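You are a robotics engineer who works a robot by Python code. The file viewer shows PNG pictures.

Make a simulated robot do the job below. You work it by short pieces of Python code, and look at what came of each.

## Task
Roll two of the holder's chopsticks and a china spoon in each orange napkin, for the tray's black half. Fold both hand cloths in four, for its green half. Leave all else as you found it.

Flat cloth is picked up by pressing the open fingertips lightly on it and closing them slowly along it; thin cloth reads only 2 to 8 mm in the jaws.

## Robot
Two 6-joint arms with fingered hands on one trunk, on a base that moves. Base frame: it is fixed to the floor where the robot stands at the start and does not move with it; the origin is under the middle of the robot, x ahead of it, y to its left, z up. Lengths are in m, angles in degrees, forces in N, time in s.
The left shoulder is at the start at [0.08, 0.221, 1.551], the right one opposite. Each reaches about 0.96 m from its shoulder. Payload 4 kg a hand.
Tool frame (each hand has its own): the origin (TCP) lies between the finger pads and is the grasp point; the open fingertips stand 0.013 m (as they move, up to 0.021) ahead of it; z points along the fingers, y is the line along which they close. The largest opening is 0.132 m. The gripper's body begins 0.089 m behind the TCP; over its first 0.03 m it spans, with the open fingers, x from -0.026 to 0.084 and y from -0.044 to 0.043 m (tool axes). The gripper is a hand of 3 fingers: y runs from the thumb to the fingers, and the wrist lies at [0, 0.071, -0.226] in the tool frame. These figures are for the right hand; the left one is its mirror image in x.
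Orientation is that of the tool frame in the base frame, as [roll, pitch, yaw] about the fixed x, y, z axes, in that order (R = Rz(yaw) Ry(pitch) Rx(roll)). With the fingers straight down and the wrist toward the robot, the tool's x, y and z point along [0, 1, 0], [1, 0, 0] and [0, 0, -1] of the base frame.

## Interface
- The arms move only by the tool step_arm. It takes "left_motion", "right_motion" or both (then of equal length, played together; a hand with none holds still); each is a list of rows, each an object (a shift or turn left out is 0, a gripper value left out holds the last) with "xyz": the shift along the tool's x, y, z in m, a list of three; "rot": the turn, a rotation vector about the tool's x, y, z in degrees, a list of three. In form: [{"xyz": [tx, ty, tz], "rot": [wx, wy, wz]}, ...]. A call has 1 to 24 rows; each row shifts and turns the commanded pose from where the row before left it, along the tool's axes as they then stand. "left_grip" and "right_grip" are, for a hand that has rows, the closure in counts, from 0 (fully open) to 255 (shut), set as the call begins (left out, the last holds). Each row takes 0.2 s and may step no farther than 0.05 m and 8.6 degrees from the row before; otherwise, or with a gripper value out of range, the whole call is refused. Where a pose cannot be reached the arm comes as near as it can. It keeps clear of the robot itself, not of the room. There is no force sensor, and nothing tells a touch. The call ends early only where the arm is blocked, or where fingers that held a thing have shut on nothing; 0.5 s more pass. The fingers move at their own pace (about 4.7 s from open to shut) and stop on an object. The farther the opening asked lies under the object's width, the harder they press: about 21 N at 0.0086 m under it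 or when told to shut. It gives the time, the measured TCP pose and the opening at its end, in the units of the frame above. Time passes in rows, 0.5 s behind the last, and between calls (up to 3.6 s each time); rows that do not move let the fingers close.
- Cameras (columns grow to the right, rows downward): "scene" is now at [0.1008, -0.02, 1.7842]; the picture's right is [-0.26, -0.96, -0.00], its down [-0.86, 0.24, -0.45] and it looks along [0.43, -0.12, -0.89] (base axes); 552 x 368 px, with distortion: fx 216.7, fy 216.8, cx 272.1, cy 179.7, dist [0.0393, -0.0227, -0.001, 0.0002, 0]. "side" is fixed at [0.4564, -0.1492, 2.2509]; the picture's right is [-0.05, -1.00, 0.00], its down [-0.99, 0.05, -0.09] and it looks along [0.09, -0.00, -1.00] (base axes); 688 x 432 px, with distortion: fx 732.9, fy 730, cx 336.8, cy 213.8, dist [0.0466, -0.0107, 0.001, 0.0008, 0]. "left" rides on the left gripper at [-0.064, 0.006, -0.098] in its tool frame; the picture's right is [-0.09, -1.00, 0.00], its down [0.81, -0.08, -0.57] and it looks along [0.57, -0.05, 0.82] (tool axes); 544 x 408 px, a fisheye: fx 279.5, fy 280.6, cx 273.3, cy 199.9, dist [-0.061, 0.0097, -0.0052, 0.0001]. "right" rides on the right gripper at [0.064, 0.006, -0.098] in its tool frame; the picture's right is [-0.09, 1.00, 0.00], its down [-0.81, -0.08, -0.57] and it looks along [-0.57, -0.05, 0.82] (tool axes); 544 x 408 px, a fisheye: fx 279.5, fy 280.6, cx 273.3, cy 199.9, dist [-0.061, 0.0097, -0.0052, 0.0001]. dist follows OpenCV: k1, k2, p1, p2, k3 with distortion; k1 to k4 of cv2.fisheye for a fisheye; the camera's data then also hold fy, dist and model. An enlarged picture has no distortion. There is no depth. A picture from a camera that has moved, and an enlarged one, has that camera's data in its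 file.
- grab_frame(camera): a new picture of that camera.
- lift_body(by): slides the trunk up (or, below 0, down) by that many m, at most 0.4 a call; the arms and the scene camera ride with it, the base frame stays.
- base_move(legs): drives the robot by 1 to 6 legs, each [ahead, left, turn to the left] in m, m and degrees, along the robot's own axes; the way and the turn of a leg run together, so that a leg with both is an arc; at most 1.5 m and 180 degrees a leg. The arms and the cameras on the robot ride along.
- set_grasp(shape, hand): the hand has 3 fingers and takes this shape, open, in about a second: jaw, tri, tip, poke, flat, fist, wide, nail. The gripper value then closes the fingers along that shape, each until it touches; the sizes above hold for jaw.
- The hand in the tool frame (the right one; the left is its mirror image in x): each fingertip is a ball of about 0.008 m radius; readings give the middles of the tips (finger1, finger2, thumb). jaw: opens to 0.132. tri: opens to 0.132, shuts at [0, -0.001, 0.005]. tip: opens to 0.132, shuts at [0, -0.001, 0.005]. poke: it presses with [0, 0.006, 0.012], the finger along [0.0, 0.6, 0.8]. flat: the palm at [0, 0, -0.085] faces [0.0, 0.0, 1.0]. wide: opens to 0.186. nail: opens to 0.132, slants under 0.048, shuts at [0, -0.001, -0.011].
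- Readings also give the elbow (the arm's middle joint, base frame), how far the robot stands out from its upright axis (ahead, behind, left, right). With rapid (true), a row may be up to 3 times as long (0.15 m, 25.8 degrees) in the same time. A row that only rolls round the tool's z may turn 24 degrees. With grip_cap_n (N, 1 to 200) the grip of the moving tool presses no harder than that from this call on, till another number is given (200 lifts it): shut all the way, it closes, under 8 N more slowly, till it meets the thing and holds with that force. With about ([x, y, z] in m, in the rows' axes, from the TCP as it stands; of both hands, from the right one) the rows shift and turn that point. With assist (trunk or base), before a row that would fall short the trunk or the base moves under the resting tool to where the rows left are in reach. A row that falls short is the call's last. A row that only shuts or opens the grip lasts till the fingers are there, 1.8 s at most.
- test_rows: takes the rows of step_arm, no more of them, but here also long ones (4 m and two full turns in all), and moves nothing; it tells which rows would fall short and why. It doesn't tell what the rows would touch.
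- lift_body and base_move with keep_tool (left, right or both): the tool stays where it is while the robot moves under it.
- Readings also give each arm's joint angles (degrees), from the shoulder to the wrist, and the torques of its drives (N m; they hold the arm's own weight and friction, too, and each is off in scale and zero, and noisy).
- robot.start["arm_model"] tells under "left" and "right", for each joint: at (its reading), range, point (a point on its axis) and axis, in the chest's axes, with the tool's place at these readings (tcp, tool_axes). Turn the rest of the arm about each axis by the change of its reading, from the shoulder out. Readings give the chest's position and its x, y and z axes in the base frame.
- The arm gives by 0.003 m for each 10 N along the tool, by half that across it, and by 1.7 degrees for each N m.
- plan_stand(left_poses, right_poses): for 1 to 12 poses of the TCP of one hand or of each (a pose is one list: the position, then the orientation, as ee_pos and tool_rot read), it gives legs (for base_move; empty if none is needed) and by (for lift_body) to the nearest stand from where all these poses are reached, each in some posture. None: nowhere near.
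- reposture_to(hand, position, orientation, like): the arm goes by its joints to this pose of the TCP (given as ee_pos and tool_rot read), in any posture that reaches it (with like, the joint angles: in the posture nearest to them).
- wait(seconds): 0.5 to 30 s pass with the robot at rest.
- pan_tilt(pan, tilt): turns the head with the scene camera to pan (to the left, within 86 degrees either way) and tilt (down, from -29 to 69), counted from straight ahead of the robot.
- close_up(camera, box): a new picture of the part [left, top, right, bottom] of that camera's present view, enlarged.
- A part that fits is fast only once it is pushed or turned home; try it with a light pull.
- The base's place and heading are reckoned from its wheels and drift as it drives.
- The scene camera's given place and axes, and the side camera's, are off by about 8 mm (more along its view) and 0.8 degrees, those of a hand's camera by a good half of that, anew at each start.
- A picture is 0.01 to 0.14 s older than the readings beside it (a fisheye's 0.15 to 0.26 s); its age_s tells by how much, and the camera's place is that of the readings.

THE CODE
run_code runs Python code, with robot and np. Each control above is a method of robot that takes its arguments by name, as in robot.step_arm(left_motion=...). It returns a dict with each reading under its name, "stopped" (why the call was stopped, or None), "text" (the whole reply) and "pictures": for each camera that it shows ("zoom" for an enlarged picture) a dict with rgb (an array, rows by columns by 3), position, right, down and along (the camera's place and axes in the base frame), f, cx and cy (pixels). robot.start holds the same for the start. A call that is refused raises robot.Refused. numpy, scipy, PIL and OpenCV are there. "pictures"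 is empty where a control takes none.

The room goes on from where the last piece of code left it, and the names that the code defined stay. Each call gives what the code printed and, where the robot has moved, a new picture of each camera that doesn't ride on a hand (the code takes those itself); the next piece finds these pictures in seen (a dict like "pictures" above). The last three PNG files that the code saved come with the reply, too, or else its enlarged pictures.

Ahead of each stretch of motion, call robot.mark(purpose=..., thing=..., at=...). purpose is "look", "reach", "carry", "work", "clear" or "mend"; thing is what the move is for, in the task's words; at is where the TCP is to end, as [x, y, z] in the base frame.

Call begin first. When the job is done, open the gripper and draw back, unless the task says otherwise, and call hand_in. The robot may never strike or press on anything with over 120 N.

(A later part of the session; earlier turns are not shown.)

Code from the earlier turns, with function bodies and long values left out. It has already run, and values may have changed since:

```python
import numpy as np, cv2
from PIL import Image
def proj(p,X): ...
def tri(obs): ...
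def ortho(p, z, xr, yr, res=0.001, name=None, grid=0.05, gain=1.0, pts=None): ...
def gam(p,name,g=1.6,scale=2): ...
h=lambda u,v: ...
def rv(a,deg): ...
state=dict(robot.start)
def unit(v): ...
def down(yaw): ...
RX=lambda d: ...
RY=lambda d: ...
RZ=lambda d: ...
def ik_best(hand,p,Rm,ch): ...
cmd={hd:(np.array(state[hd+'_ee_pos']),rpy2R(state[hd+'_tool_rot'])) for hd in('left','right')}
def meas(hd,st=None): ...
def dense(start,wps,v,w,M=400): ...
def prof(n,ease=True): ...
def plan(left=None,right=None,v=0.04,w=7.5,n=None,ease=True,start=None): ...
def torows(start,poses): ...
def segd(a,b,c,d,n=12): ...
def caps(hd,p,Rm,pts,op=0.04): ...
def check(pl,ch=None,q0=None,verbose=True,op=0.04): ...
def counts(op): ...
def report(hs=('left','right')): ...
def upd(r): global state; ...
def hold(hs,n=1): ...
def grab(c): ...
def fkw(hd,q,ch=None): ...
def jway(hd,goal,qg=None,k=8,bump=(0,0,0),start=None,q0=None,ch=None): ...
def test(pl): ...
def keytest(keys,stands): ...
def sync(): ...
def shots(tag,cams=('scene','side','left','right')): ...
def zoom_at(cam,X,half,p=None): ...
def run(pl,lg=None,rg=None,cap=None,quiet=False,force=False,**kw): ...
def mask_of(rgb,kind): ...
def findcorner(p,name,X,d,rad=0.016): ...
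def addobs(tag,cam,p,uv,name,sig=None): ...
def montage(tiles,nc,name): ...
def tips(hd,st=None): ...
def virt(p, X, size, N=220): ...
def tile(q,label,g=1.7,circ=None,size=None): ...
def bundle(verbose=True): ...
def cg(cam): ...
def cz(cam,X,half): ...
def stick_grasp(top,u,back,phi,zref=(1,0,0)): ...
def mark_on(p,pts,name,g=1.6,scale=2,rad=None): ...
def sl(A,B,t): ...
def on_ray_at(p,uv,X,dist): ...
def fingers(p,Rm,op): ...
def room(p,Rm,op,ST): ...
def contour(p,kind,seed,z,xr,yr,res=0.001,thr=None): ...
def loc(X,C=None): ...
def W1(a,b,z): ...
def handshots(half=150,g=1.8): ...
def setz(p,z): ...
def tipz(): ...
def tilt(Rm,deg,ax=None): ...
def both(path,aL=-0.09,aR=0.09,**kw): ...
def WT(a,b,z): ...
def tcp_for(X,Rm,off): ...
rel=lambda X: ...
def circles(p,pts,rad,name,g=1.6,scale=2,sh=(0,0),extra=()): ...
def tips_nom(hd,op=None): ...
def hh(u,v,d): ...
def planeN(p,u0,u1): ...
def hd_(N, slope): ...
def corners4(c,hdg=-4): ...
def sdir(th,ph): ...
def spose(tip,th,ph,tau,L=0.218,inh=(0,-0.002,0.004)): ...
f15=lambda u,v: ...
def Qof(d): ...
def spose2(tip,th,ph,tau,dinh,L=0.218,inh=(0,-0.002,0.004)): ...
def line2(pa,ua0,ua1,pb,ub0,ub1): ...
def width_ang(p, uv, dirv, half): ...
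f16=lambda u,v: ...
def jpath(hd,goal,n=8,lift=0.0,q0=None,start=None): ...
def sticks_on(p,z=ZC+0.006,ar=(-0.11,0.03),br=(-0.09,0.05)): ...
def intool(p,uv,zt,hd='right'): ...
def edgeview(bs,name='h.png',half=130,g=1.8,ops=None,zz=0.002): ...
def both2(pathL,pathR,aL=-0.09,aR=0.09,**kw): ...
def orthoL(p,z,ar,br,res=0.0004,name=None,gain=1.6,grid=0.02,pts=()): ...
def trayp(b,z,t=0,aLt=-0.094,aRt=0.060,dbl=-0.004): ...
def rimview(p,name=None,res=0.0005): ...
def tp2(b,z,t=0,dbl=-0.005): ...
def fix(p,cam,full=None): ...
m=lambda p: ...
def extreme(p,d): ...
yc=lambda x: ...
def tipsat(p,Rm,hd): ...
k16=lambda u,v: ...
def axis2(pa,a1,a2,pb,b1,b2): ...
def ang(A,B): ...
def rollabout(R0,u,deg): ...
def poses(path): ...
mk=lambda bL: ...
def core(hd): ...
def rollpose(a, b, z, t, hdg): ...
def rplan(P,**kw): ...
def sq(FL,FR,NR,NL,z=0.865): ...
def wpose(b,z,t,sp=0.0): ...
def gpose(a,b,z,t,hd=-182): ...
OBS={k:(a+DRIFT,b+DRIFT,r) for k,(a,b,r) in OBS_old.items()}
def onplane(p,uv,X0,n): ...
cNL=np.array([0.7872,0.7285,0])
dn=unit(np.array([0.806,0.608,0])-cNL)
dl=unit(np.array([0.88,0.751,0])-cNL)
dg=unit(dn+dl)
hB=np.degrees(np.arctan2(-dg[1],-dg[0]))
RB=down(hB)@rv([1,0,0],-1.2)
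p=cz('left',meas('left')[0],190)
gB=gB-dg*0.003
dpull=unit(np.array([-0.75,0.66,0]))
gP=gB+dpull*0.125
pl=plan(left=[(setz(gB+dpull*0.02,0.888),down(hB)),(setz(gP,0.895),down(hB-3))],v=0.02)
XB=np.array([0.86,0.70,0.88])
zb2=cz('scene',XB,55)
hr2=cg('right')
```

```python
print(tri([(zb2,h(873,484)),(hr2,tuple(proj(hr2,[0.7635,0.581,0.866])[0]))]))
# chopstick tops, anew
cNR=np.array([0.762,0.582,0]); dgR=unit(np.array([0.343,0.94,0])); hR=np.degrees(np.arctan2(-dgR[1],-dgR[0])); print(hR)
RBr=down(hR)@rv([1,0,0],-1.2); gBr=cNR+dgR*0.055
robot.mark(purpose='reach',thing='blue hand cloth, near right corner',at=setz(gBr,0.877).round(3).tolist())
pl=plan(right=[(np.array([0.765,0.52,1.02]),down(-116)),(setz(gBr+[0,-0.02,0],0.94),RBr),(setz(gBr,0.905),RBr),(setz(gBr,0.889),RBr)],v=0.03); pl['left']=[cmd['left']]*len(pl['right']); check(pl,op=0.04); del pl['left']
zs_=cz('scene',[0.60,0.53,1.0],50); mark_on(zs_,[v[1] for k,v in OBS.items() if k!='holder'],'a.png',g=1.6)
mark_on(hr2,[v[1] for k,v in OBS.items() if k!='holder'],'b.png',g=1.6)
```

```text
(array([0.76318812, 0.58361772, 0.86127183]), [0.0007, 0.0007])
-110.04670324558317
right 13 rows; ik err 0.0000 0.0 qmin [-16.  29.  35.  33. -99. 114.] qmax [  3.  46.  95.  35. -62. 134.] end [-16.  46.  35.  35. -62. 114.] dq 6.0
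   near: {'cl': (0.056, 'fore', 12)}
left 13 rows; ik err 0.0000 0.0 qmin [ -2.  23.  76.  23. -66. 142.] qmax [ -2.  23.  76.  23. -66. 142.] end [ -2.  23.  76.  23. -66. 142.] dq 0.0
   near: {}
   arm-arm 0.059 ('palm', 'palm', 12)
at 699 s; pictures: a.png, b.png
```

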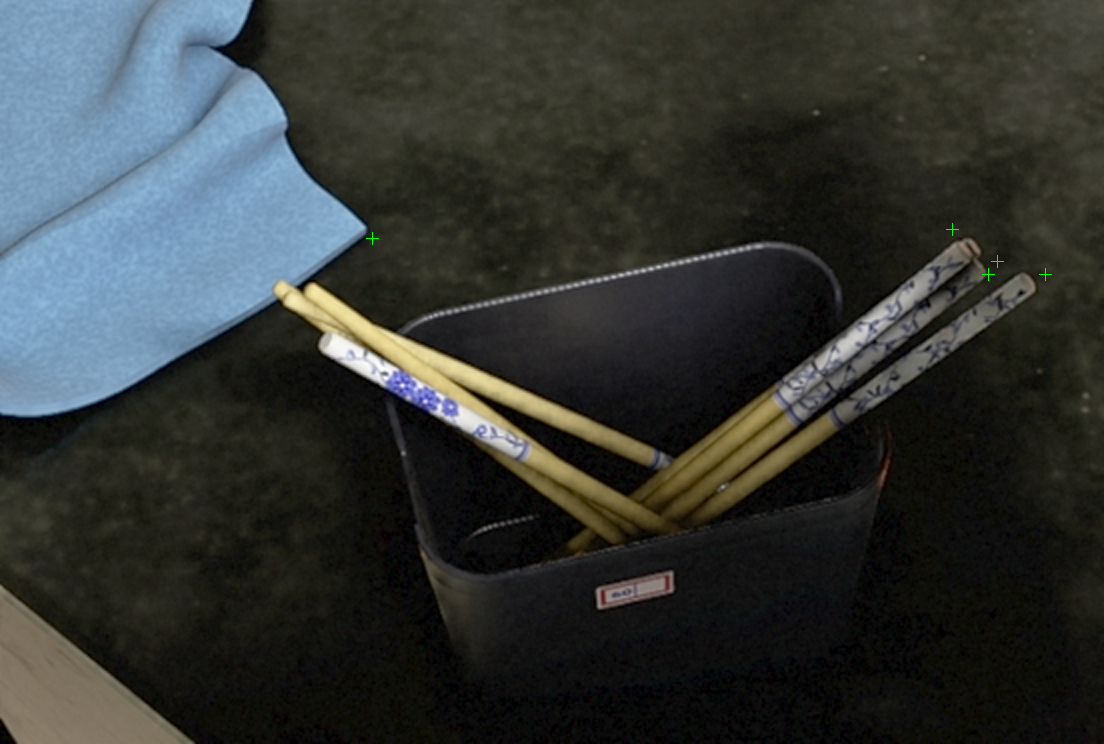

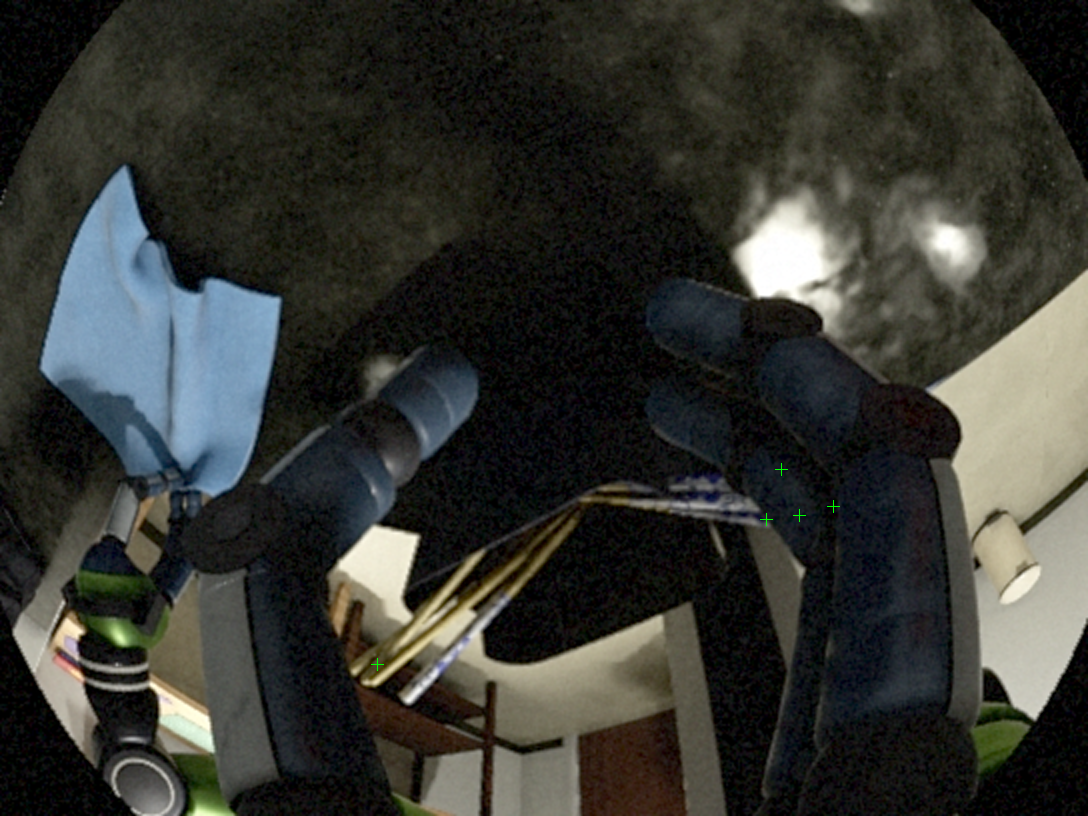

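```python
Xs,e=tri([(zs_,h(280,288)),(hr2,h(355,672))]); print(Xs,e)
OBS['cl']=(OBS['cl'][0],Xs,0.015)
pl['left']=[cmd['left']]*len(pl['right']); check(pl,op=0.04); del pl['left']
run(pl,rg=counts(0.04)); print(tipz(),state['right_fingertips'])
p=cz('right',meas('right')[0],190); mark_on(p,[setz(t,0.866) for t in tips('right')],'a.png',g=1.3)
ortho(cg('right'),0.866,(0.70,0.86),(0.55,0.73),res=0.00025,gain=1.3,grid=0.02,pts=tips('right'),name='b.png');
```

```text
[0.6202808  0.61943182 1.03145345] [0.0001, 0.0001]
right 13 rows; ik err 0.0000 0.0 qmin [-16.  29.  35.  33. -99. 114.] qmax [  3.  46.  95.  35. -62. 134.] end [-16.  46.  35.  35. -62. 114.] dq 6.0
   near: {}
left 13 rows; ik err 0.0000 0.0 qmin [ -2.  23.  76.  23. -66. 142.] qmax [ -2.  23.  76.  23. -66. 142.] end [ -2.  23.  76.  23. -66. 142.] dq 0.0
   near: {}
   arm-arm 0.059 ('palm', 'palm', 12)
right at [0.7813 0.6328 0.889 ] err mm [ 0.4 -0.9  0. ] deg 0.23 open 0.0387 q [-16.  45.  39.  35. -63. 115.] tau [-1.110e+00  3.155e+01  1.095e+01  5.200e-01 -6.000e-02 -2.000e-02]
t 702.4 chest [0.0778, 0.6229, 1.4332] stopped None
[[0.8832, 0.8819, 0.8832], [0.8754, 0.8761, 0.8759]] [[0.0121, 0.028, 0.0062], [-0.0118, 0.0272, 0.0054], [0.0001, -0.0291, 0.0045]]
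at 702 s; pictures: scene, side, a.png, b.png
```

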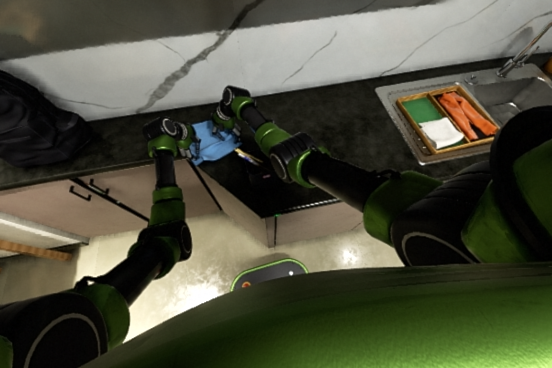

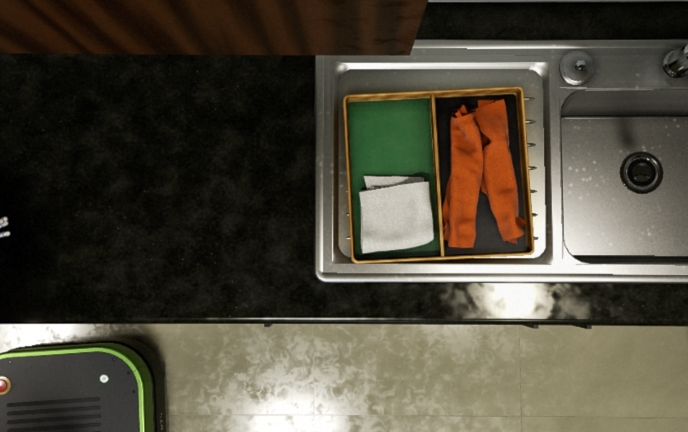

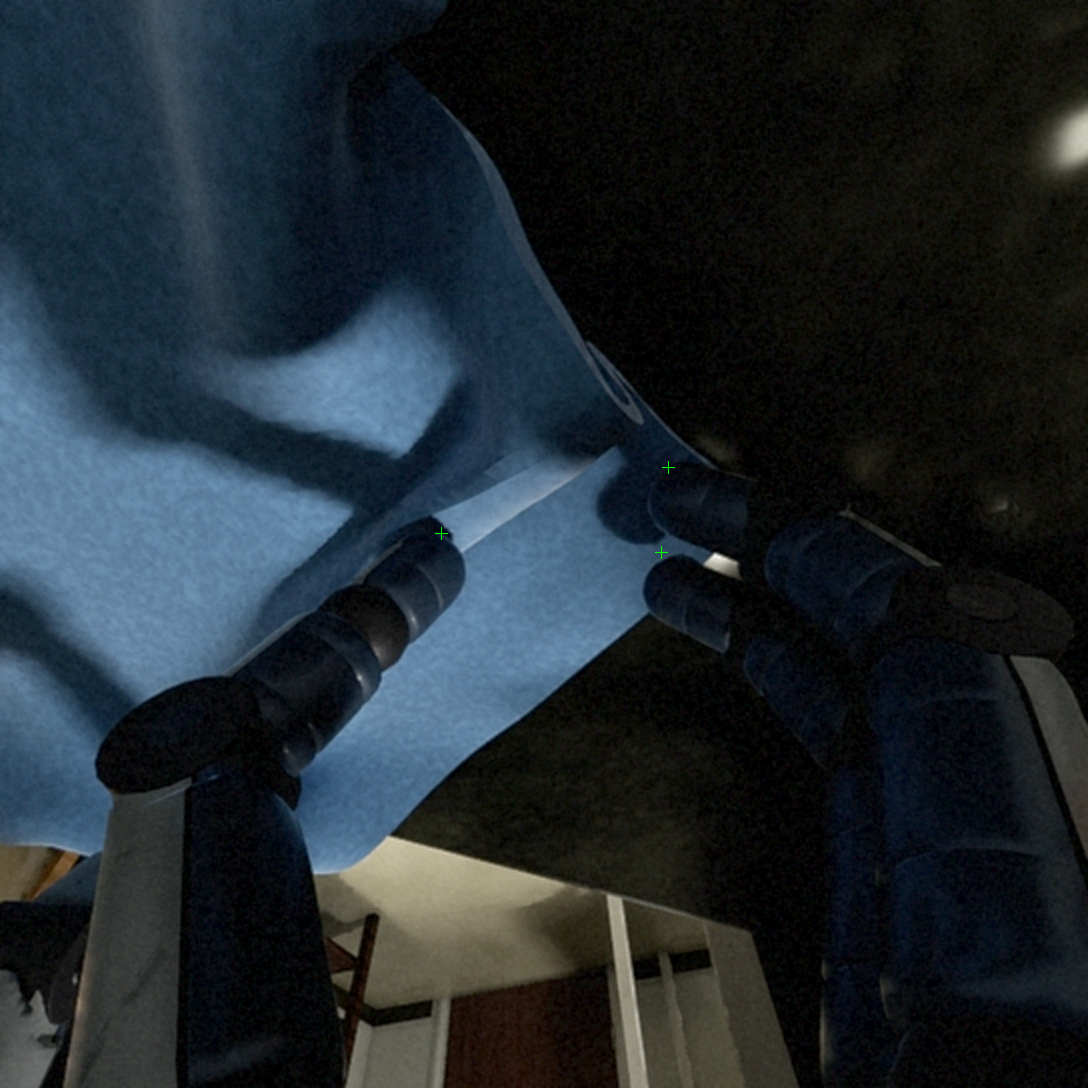

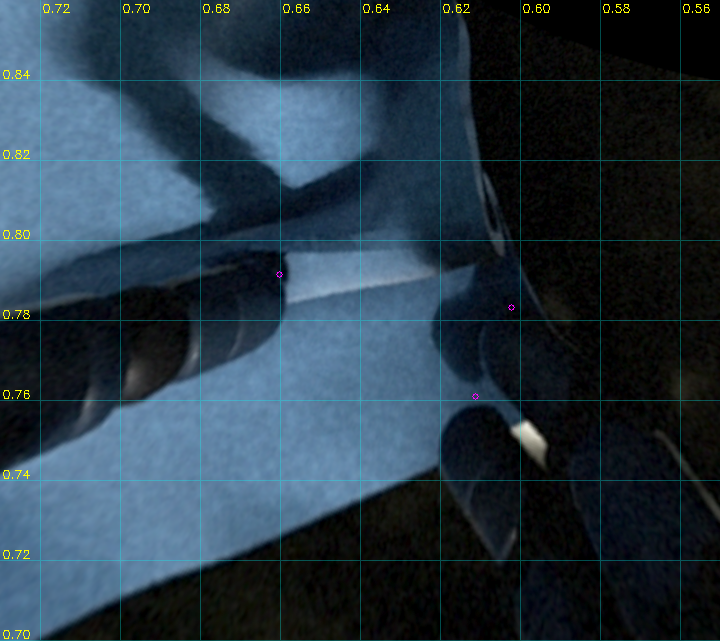

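```python
hR=-93; RBr=down(hR)@rv([1,0,0],-1.0); gBr=np.array([0.769,0.6365,0])
pl=plan(right=[(setz(gBr+[0.004,-0.002,0],0.893),sl(cmd['right'][1],RBr,0.6)),(setz(gBr,0.884),RBr)],n=5); pl['left']=[cmd['left']]*len(pl['right']); check(pl,op=0.035); del pl['left']
run(pl,rg=counts(0.033)); print(tipz(),state['right_fingertips'])
p=cz('right',meas('right')[0],190); mark_on(p,[setz(t,0.866) for t in tips('right')],'a.png',g=1.3)
ortho(cg('right'),0.866,(0.70,0.86),(0.55,0.73),res=0.00025,gain=1.3,grid=0.02,pts=tips('right'),name='b.png');
```

```text
right 5 rows; ik err 0.0000 0.0 qmin [-16.  46.  28.  36. -69.  96.] qmax [-16.  50.  36.  40. -64. 112.] end [-16.  50.  28.  40. -69.  96.] dq 5.0
   near: {}
left 5 rows; ik err 0.0000 0.0 qmin [ -2.  23.  76.  23. -66. 142.] qmax [ -2.  23.  76.  23. -66. 142.] end [ -2.  23.  76.  23. -66. 142.] dq 0.0
   near: {}
   arm-arm 0.054 ('palm', 'palm', 4)
right at [0.7688 0.6354 0.8846] err mm [-0.2 -1.1  0.6] deg 0.25 open 0.0347 q [-16.  47.  34.  39. -71.  98.] tau [-1.63 32.05 11.07  0.46 -0.38  0.  ]
t 704.7 chest [0.0779, 0.6228, 1.4332] stopped None
[[0.8832, 0.8819, 0.8832], [0.8715, 0.872, 0.8722]] [[0.0113, 0.0231, 0.0055], [-0.0124, 0.0246, 0.0049], [0.0004, -0.0252, 0.004]]
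at 705 s; pictures: scene, side, a.png, b.png
```

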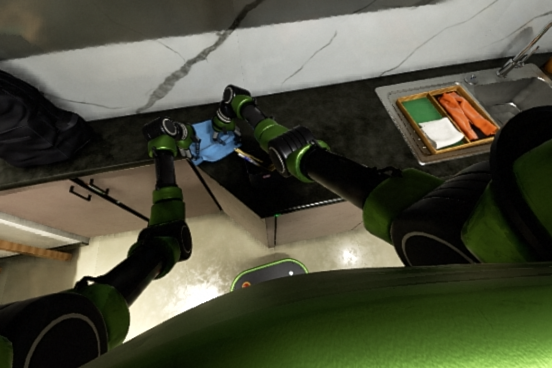

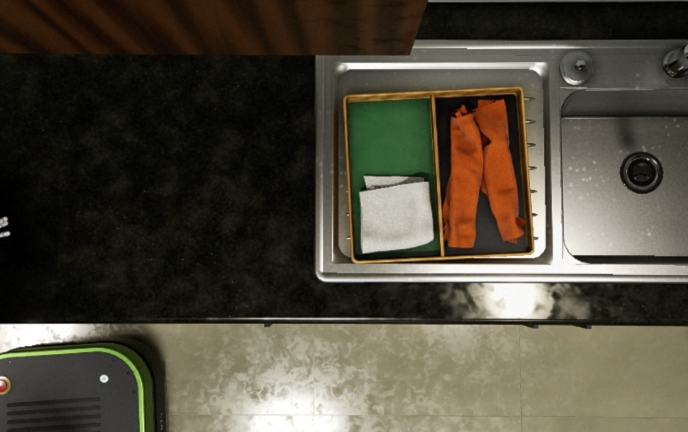

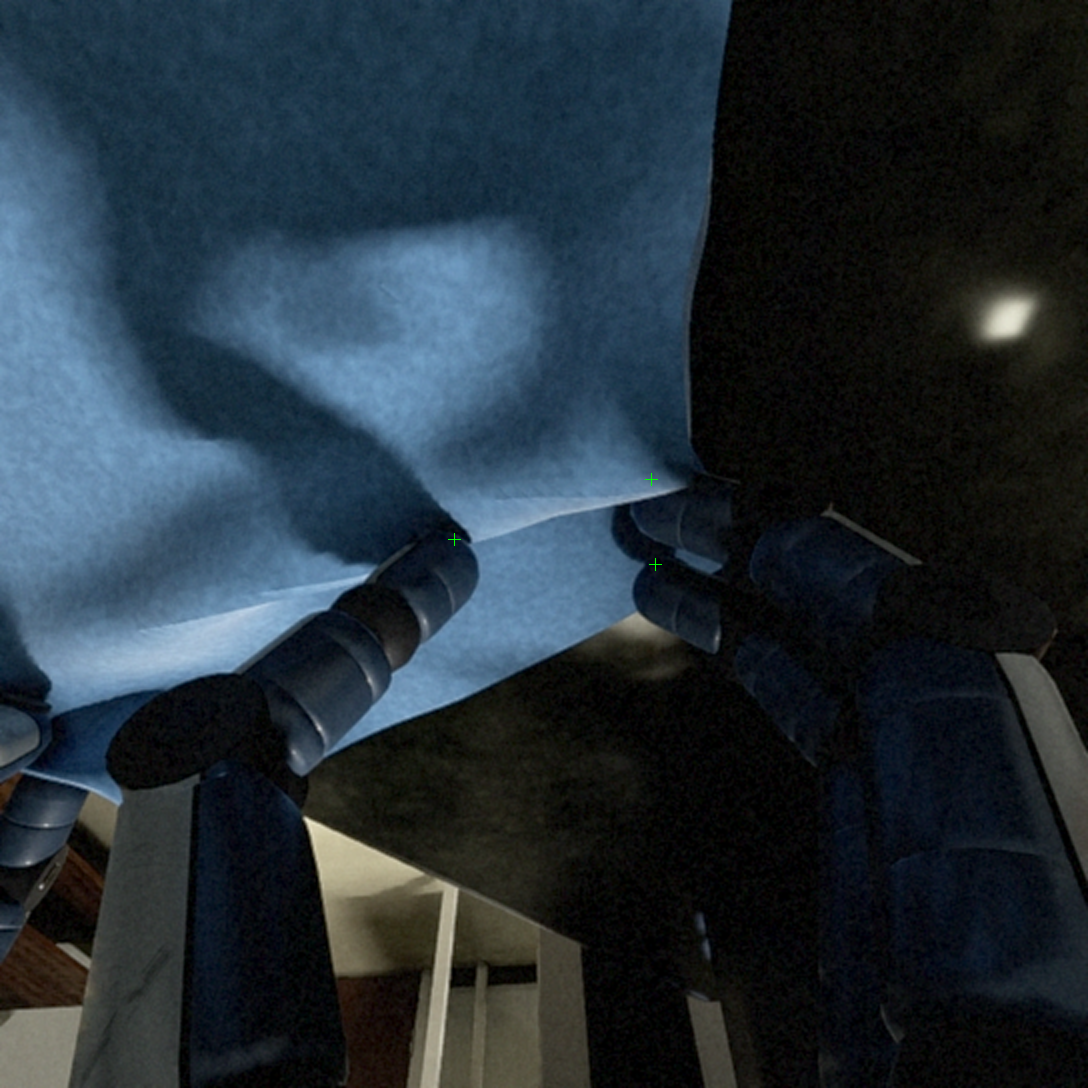

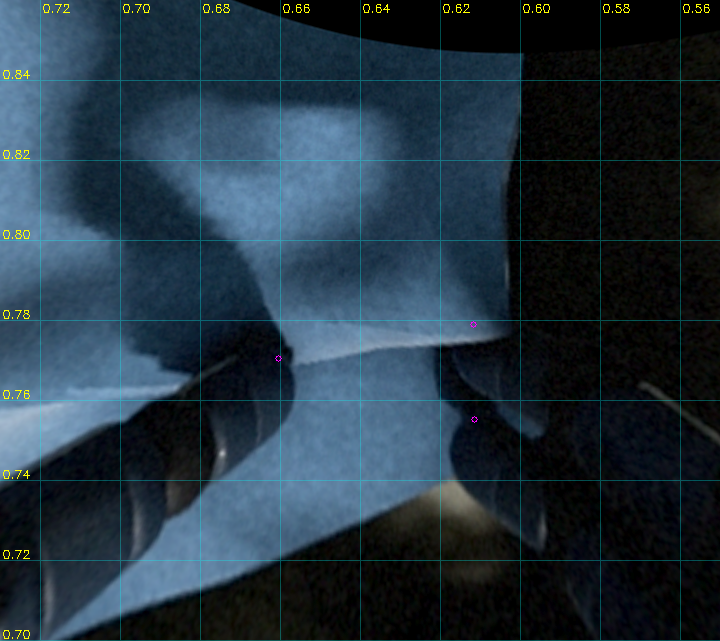

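```python
robot.mark(purpose='mend',thing='blue hand cloth, tuck at the near right corner',at=[0.745,0.63,0.905])
Rm2=down(-118)
pl=plan(right=[(np.array([0.785,0.634,0.886]),down(-108)),(np.array([0.795,0.632,0.895]),Rm2),(np.array([0.787,0.630,0.925]),Rm2),(np.array([0.76,0.625,0.93]),down(-110))],v=0.012); pl['left']=[cmd['left']]*len(pl['right']); check(pl,op=0.035); del pl['left']
run(pl)
gam(cz('right',meas('right')[0]-[0,0,0.03],204),'a.png',1.3,2)
Image.fromarray(np.hstack([ortho(p,0.866,(0.68,0.96),(0.55,0.78),res=0.0004,gain=1.3,grid=0.02,pts=tips('right')) for p in(cg('right'),cg('left'))])).save('b.png')
```

```text
right 11 rows; ik err 0.0000 0.0 qmin [-16.  38.  29.  32. -73.  99.] qmax [-15.  49.  57.  40. -58. 126.] end [-15.  38.  57.  34. -73. 121.] dq 7.0
   near: {}
left 11 rows; ik err 0.0000 0.0 qmin [ -2.  23.  76.  23. -66. 142.] qmax [ -2.  23.  76.  23. -66. 142.] end [ -2.  23.  76.  23. -66. 142.] dq 0.0
   near: {}
   arm-arm 0.055 ('palm', 'palm', 0)
right at [0.7605 0.6237 0.9305] err mm [ 0.5 -1.3  0.5] deg 0.00 open 0.0347 q [-16.  37.  59.  33. -73. 122.] tau [-1.440e+00  3.052e+01  1.064e+01  6.100e-01  4.000e-02 -1.000e-02]
t 707.9 chest [0.0777, 0.6228, 1.4332] stopped None
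at 708 s; pictures: scene, side, a.png, b.png
```

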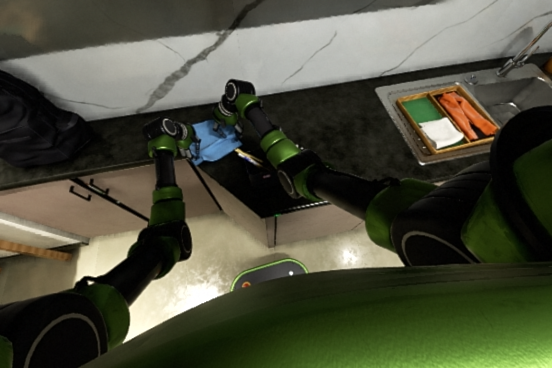

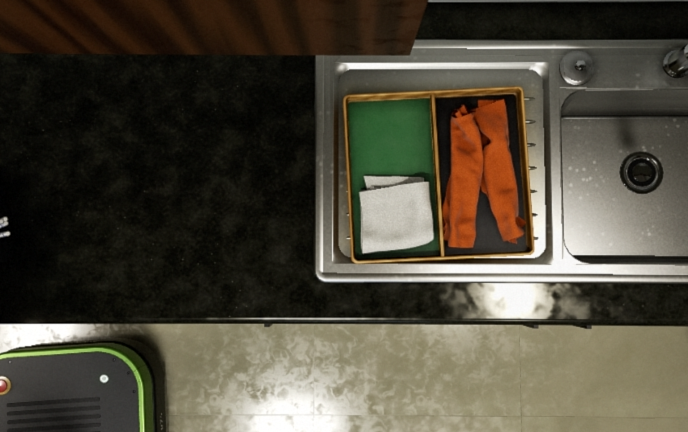

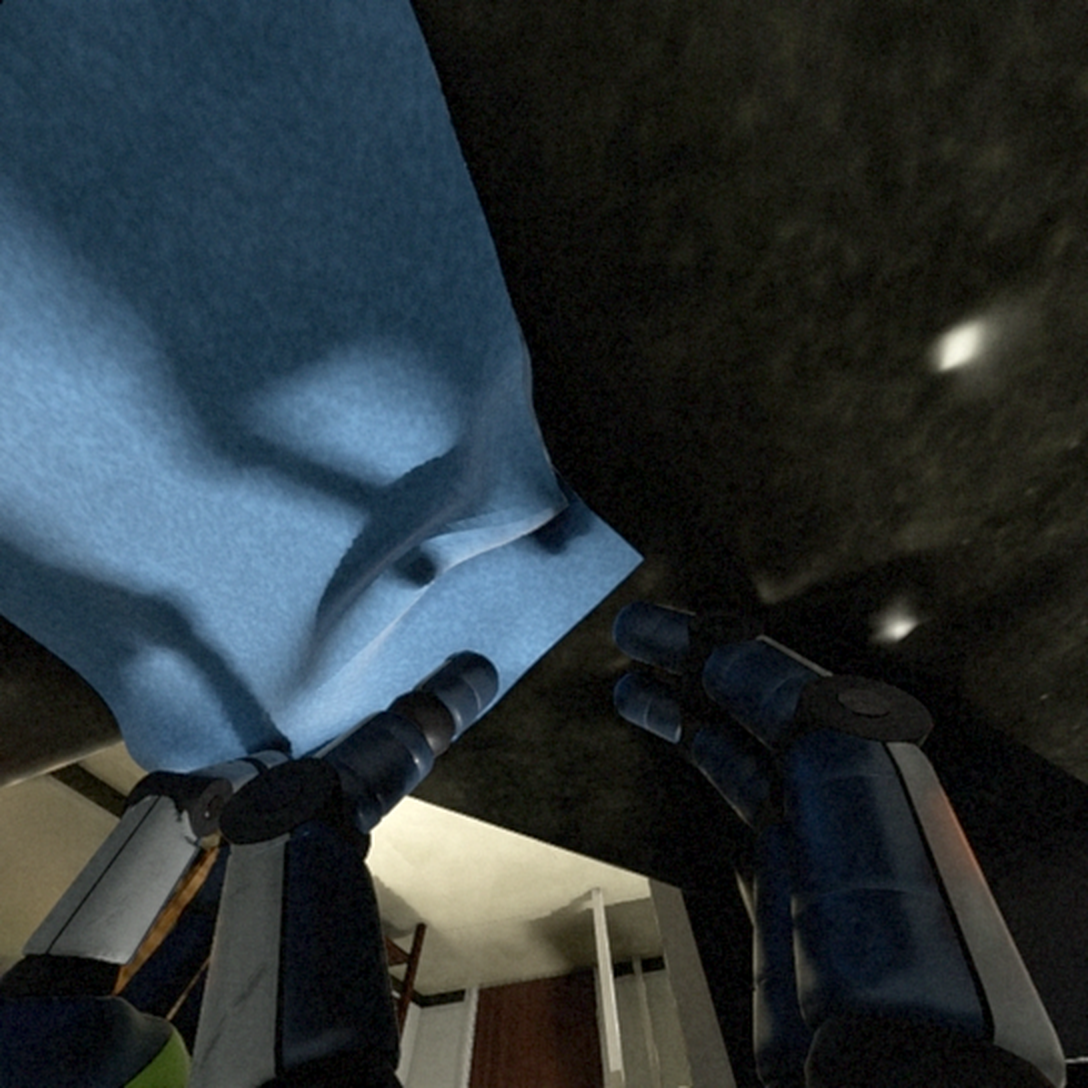

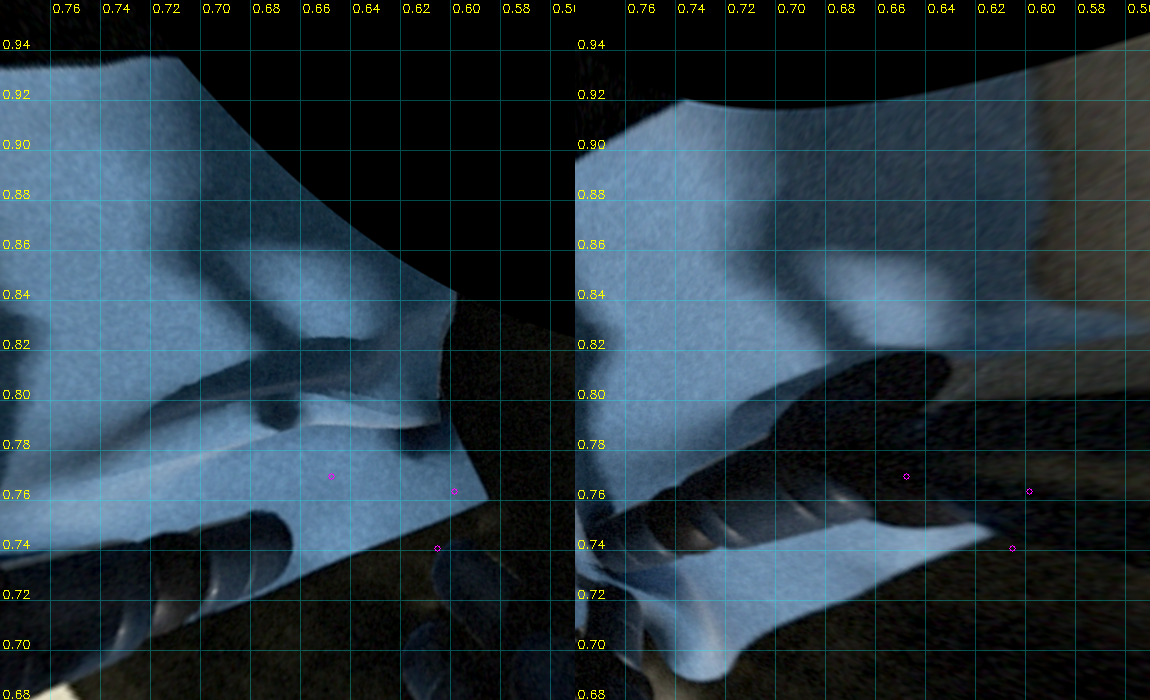

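```python
hR=-92; RBr=down(hR)@rv([1,0,0],-1.0); gBr=np.array([0.7655,0.6375,0])
robot.mark(purpose='reach',thing='blue hand cloth, near right corner',at=setz(gBr,0.877).round(3).tolist())
pl=plan(right=[(setz(gBr+[-0.008,-0.003,0],0.905),RBr),(setz(gBr+[-0.003,0,0],0.886),RBr),(setz(gBr,0.882),RBr)],n=6); pl['left']=[cmd['left']]*len(pl['right']); check(pl,op=0.035); del pl['left']
run(pl); print(tipz(),state['right_fingertips'])
p=cz('right',meas('right')[0],190); mark_on(p,[setz(t,0.866) for t in tips('right')],'a.png',g=1.3)
ortho(cg('right'),0.866,(0.70,0.86),(0.55,0.73),res=0.00025,gain=1.3,grid=0.02,pts=tips('right'),name='b.png');
```

```text
right 6 rows; ik err 0.0000 0.0 qmin [-16.  39.  29.  34. -77.  96.] qmax [-15.  49.  56.  40. -70. 119.] end [-16.  49.  29.  40. -70.  96.] dq 8.0
   near: {}
left 6 rows; ik err 0.0000 0.0 qmin [ -2.  23.  76.  23. -66. 142.] qmax [ -2.  23.  76.  23. -66. 142.] end [ -2.  23.  76.  23. -66. 142.] dq 0.0
   near: {}
   arm-arm 0.051 ('palm', 'thumb', 4)
right at [0.7656 0.6365 0.8822] err mm [ 0.1 -1.   0.2] deg 0.28 open 0.0347 q [-16.  47.  34.  39. -71.  98.] tau [-1.35 32.03 10.94  0.55 -0.43  0.06]
t 710.3 chest [0.078, 0.6229, 1.4332] stopped None
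[[0.8831, 0.8818, 0.8831], [0.869, 0.8696, 0.8698]] [[0.0113, 0.0231, 0.0055], [-0.0124, 0.0246, 0.0049], [0.0004, -0.0252, 0.004]]
at 710 s; pictures: scene, side, a.png, b.png
```

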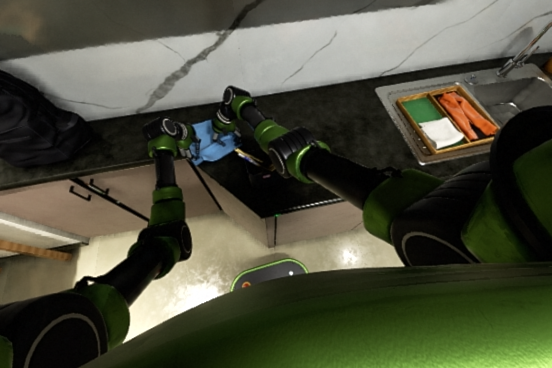

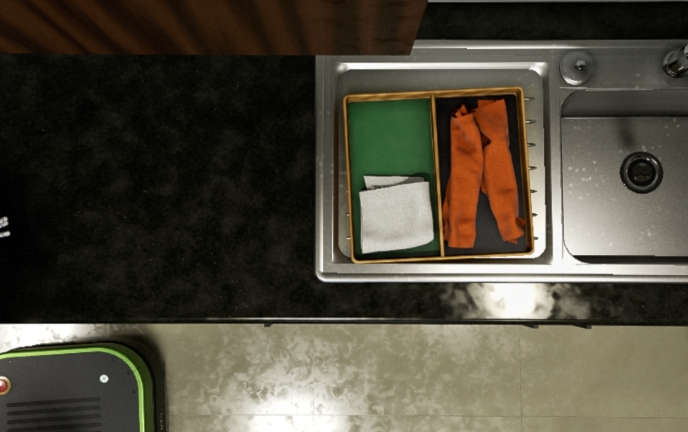

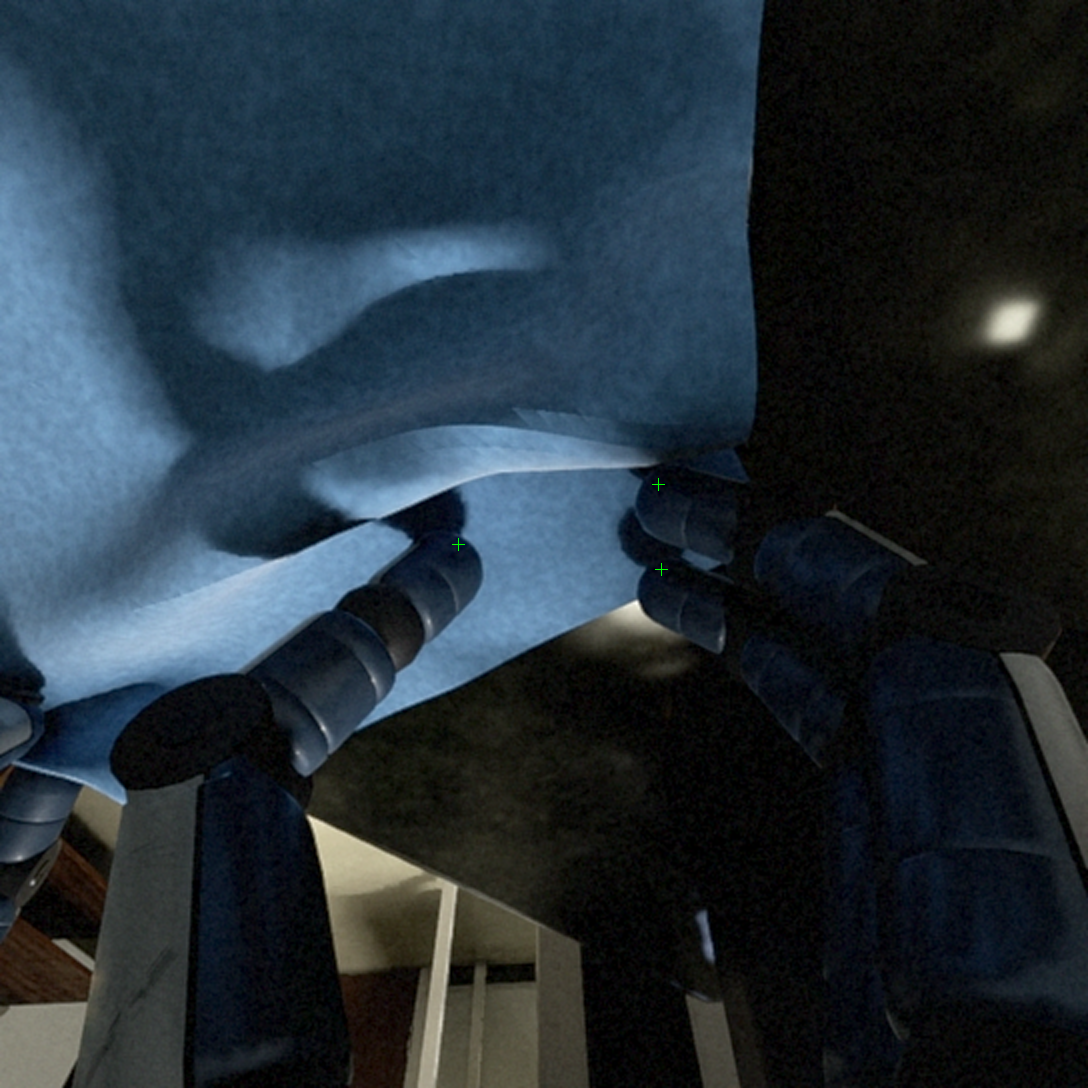

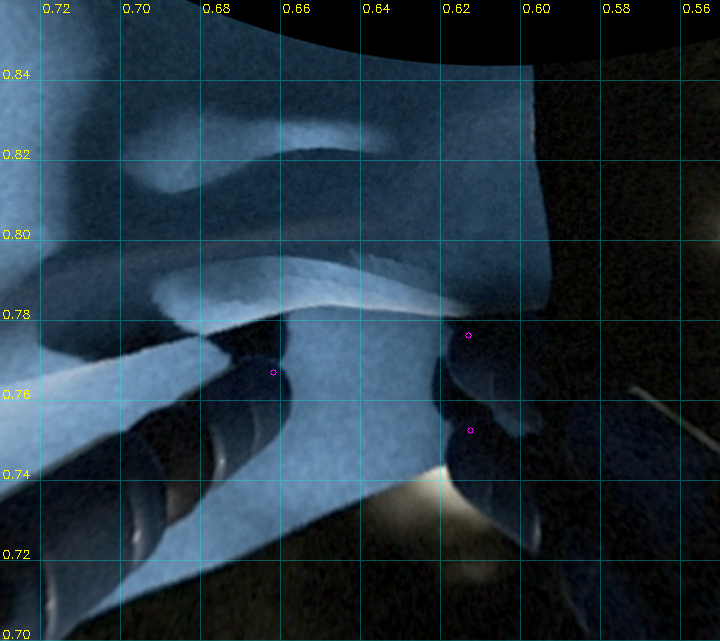

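```python
gBr=gBr+[0.001,0.001,0]
pl=plan(right=[(setz(gBr,0.8752),RBr)],n=2); run(pl); print(tipz())
run(hold(('right',),8),rg=255,cap=16); print(tipz(),state['right_fingertips'])
gam(cz('right',meas('right')[0],190),'a.png',1.4,2); gam(cz('left',meas('right')[0],100),'b.png',1.4,2)
```

```text
right at [0.7668 0.6376 0.8772] err mm [ 0.3 -0.9  2. ] deg 0.24 open 0.035 q [-16.  48.  30.  40. -70.  96.] tau [-1.69 31.67  9.67  0.46 -0.16 -0.09]
t 711.0 chest [0.0774, 0.6229, 1.4333] stopped None
[[0.8834, 0.8821, 0.8834], [0.8641, 0.8647, 0.8648]]
right at [0.7673 0.6387 0.8778] err mm [0.8 0.2 2.6] deg 0.37 open 0.0 q [-16.  48.  30.  40. -70.  96.] tau [-0.42 29.61  8.41 -0.24 -0.38  0.05]
t 714.7 chest [0.0775, 0.6229, 1.4332] stopped None
[[0.8832, 0.8819, 0.8832], [0.8634, 0.8647, 0.8655]] [[0.0115, 0.0021, 0.0064], [-0.0119, 0.002, 0.0051], [-0.0006, -0.0109, 0.0042]]
at 715 s; pictures: scene, side, a.png, b.png
```

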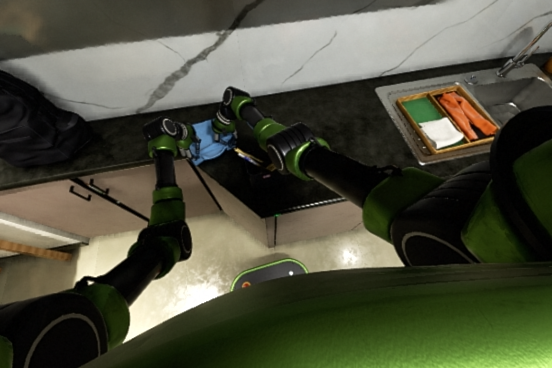

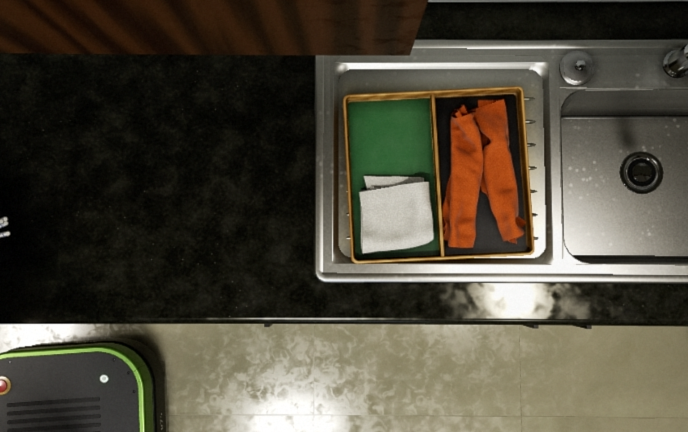

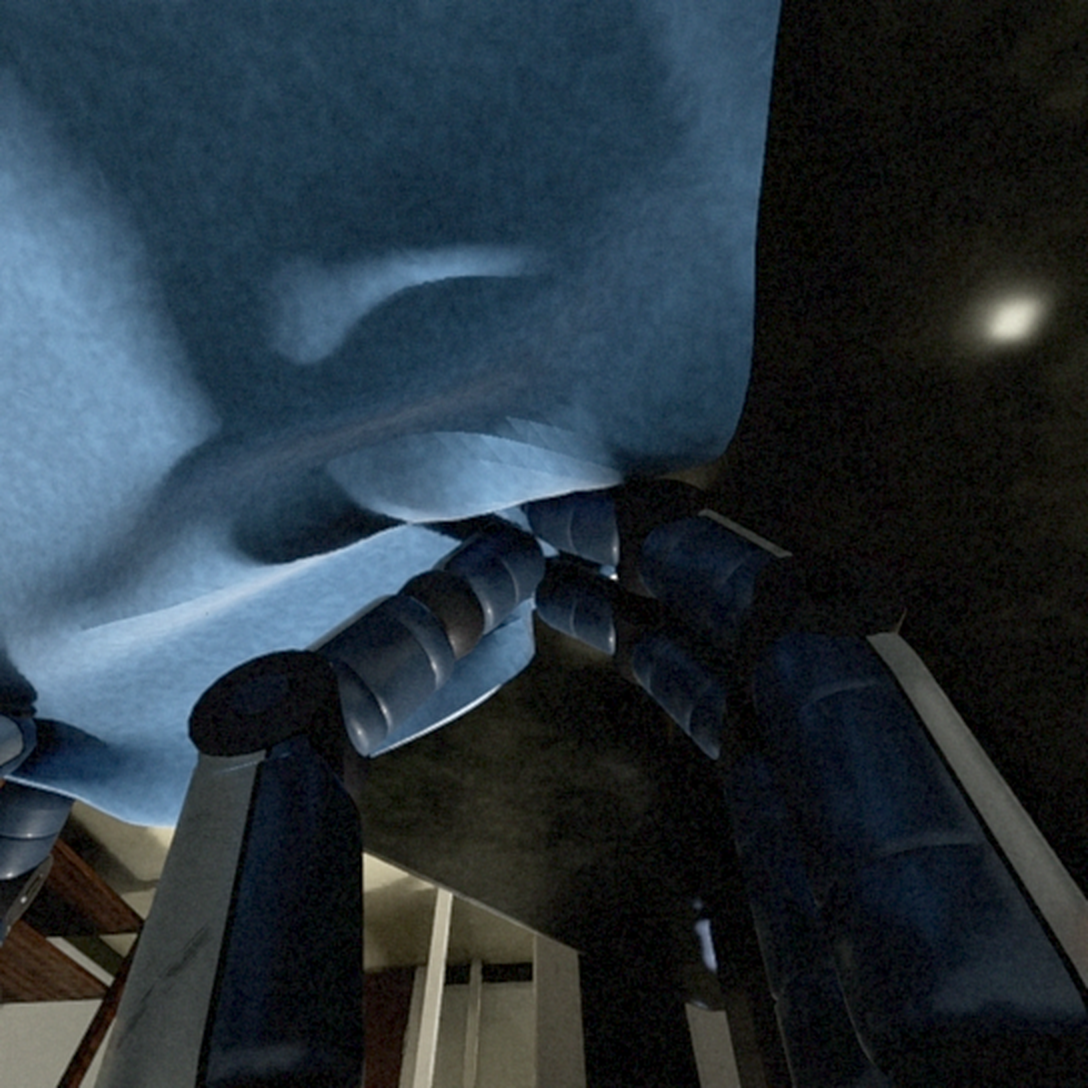

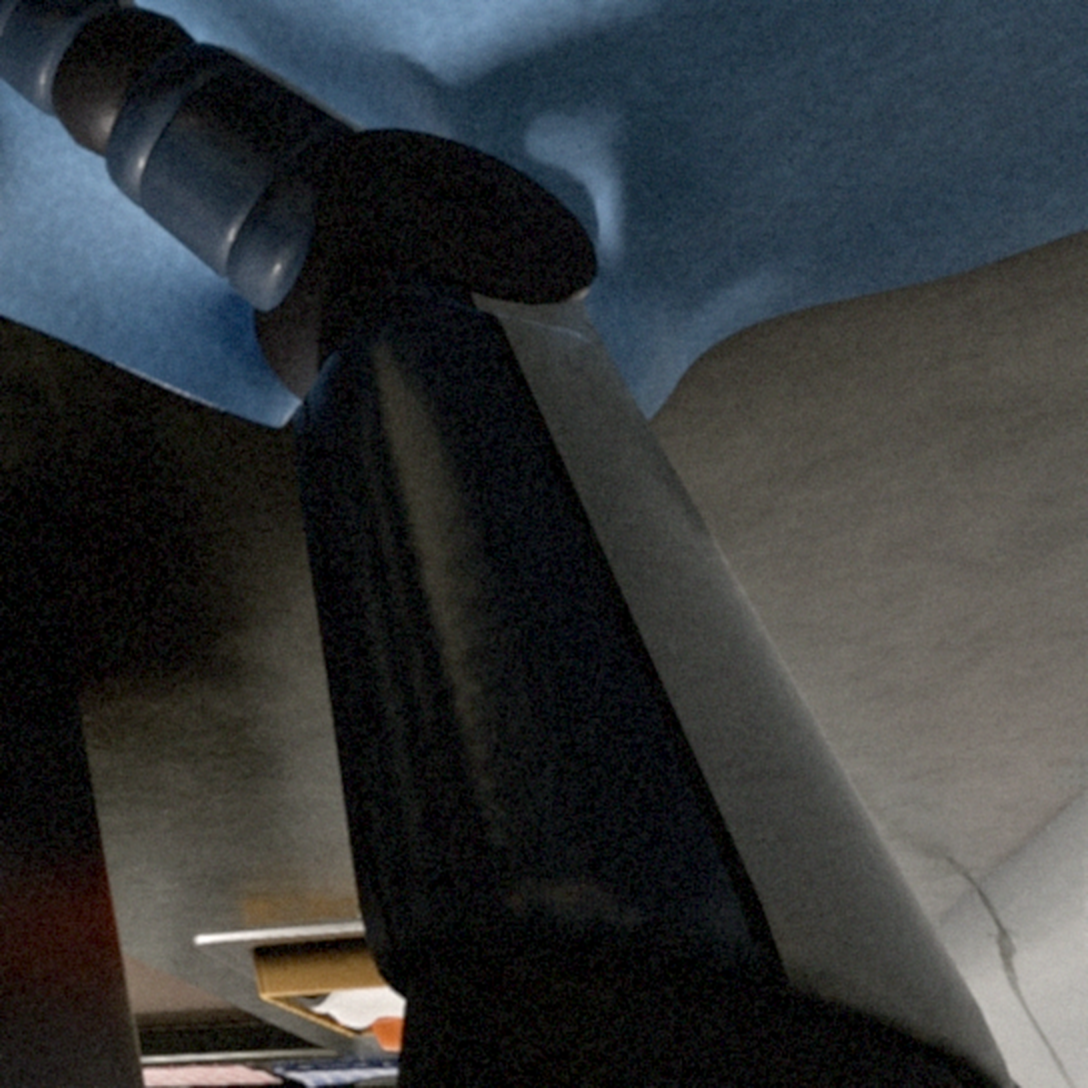

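```python
pl=plan(right=[(setz(gBr,0.897),RBr)],n=3); run(pl)
gam(cz('right',meas('right')[0],150),'a.png',1.5,2); gam(cz('scene',[0.77,0.66,0.88],30),'b.png',1.4,2)
```

```text
right at [0.7662 0.6376 0.8975] err mm [-0.3 -0.9  0.5] deg 0.28 open 0.0 q [-16.  46.  38.  39. -74. 100.] tau [-1.170e+00  3.288e+01  1.017e+01  3.000e-01 -4.300e-01  1.000e-02]
t 715.9 chest [0.0779, 0.6229, 1.4332] stopped None
at 716 s; pictures: scene, side, a.png, b.png
```

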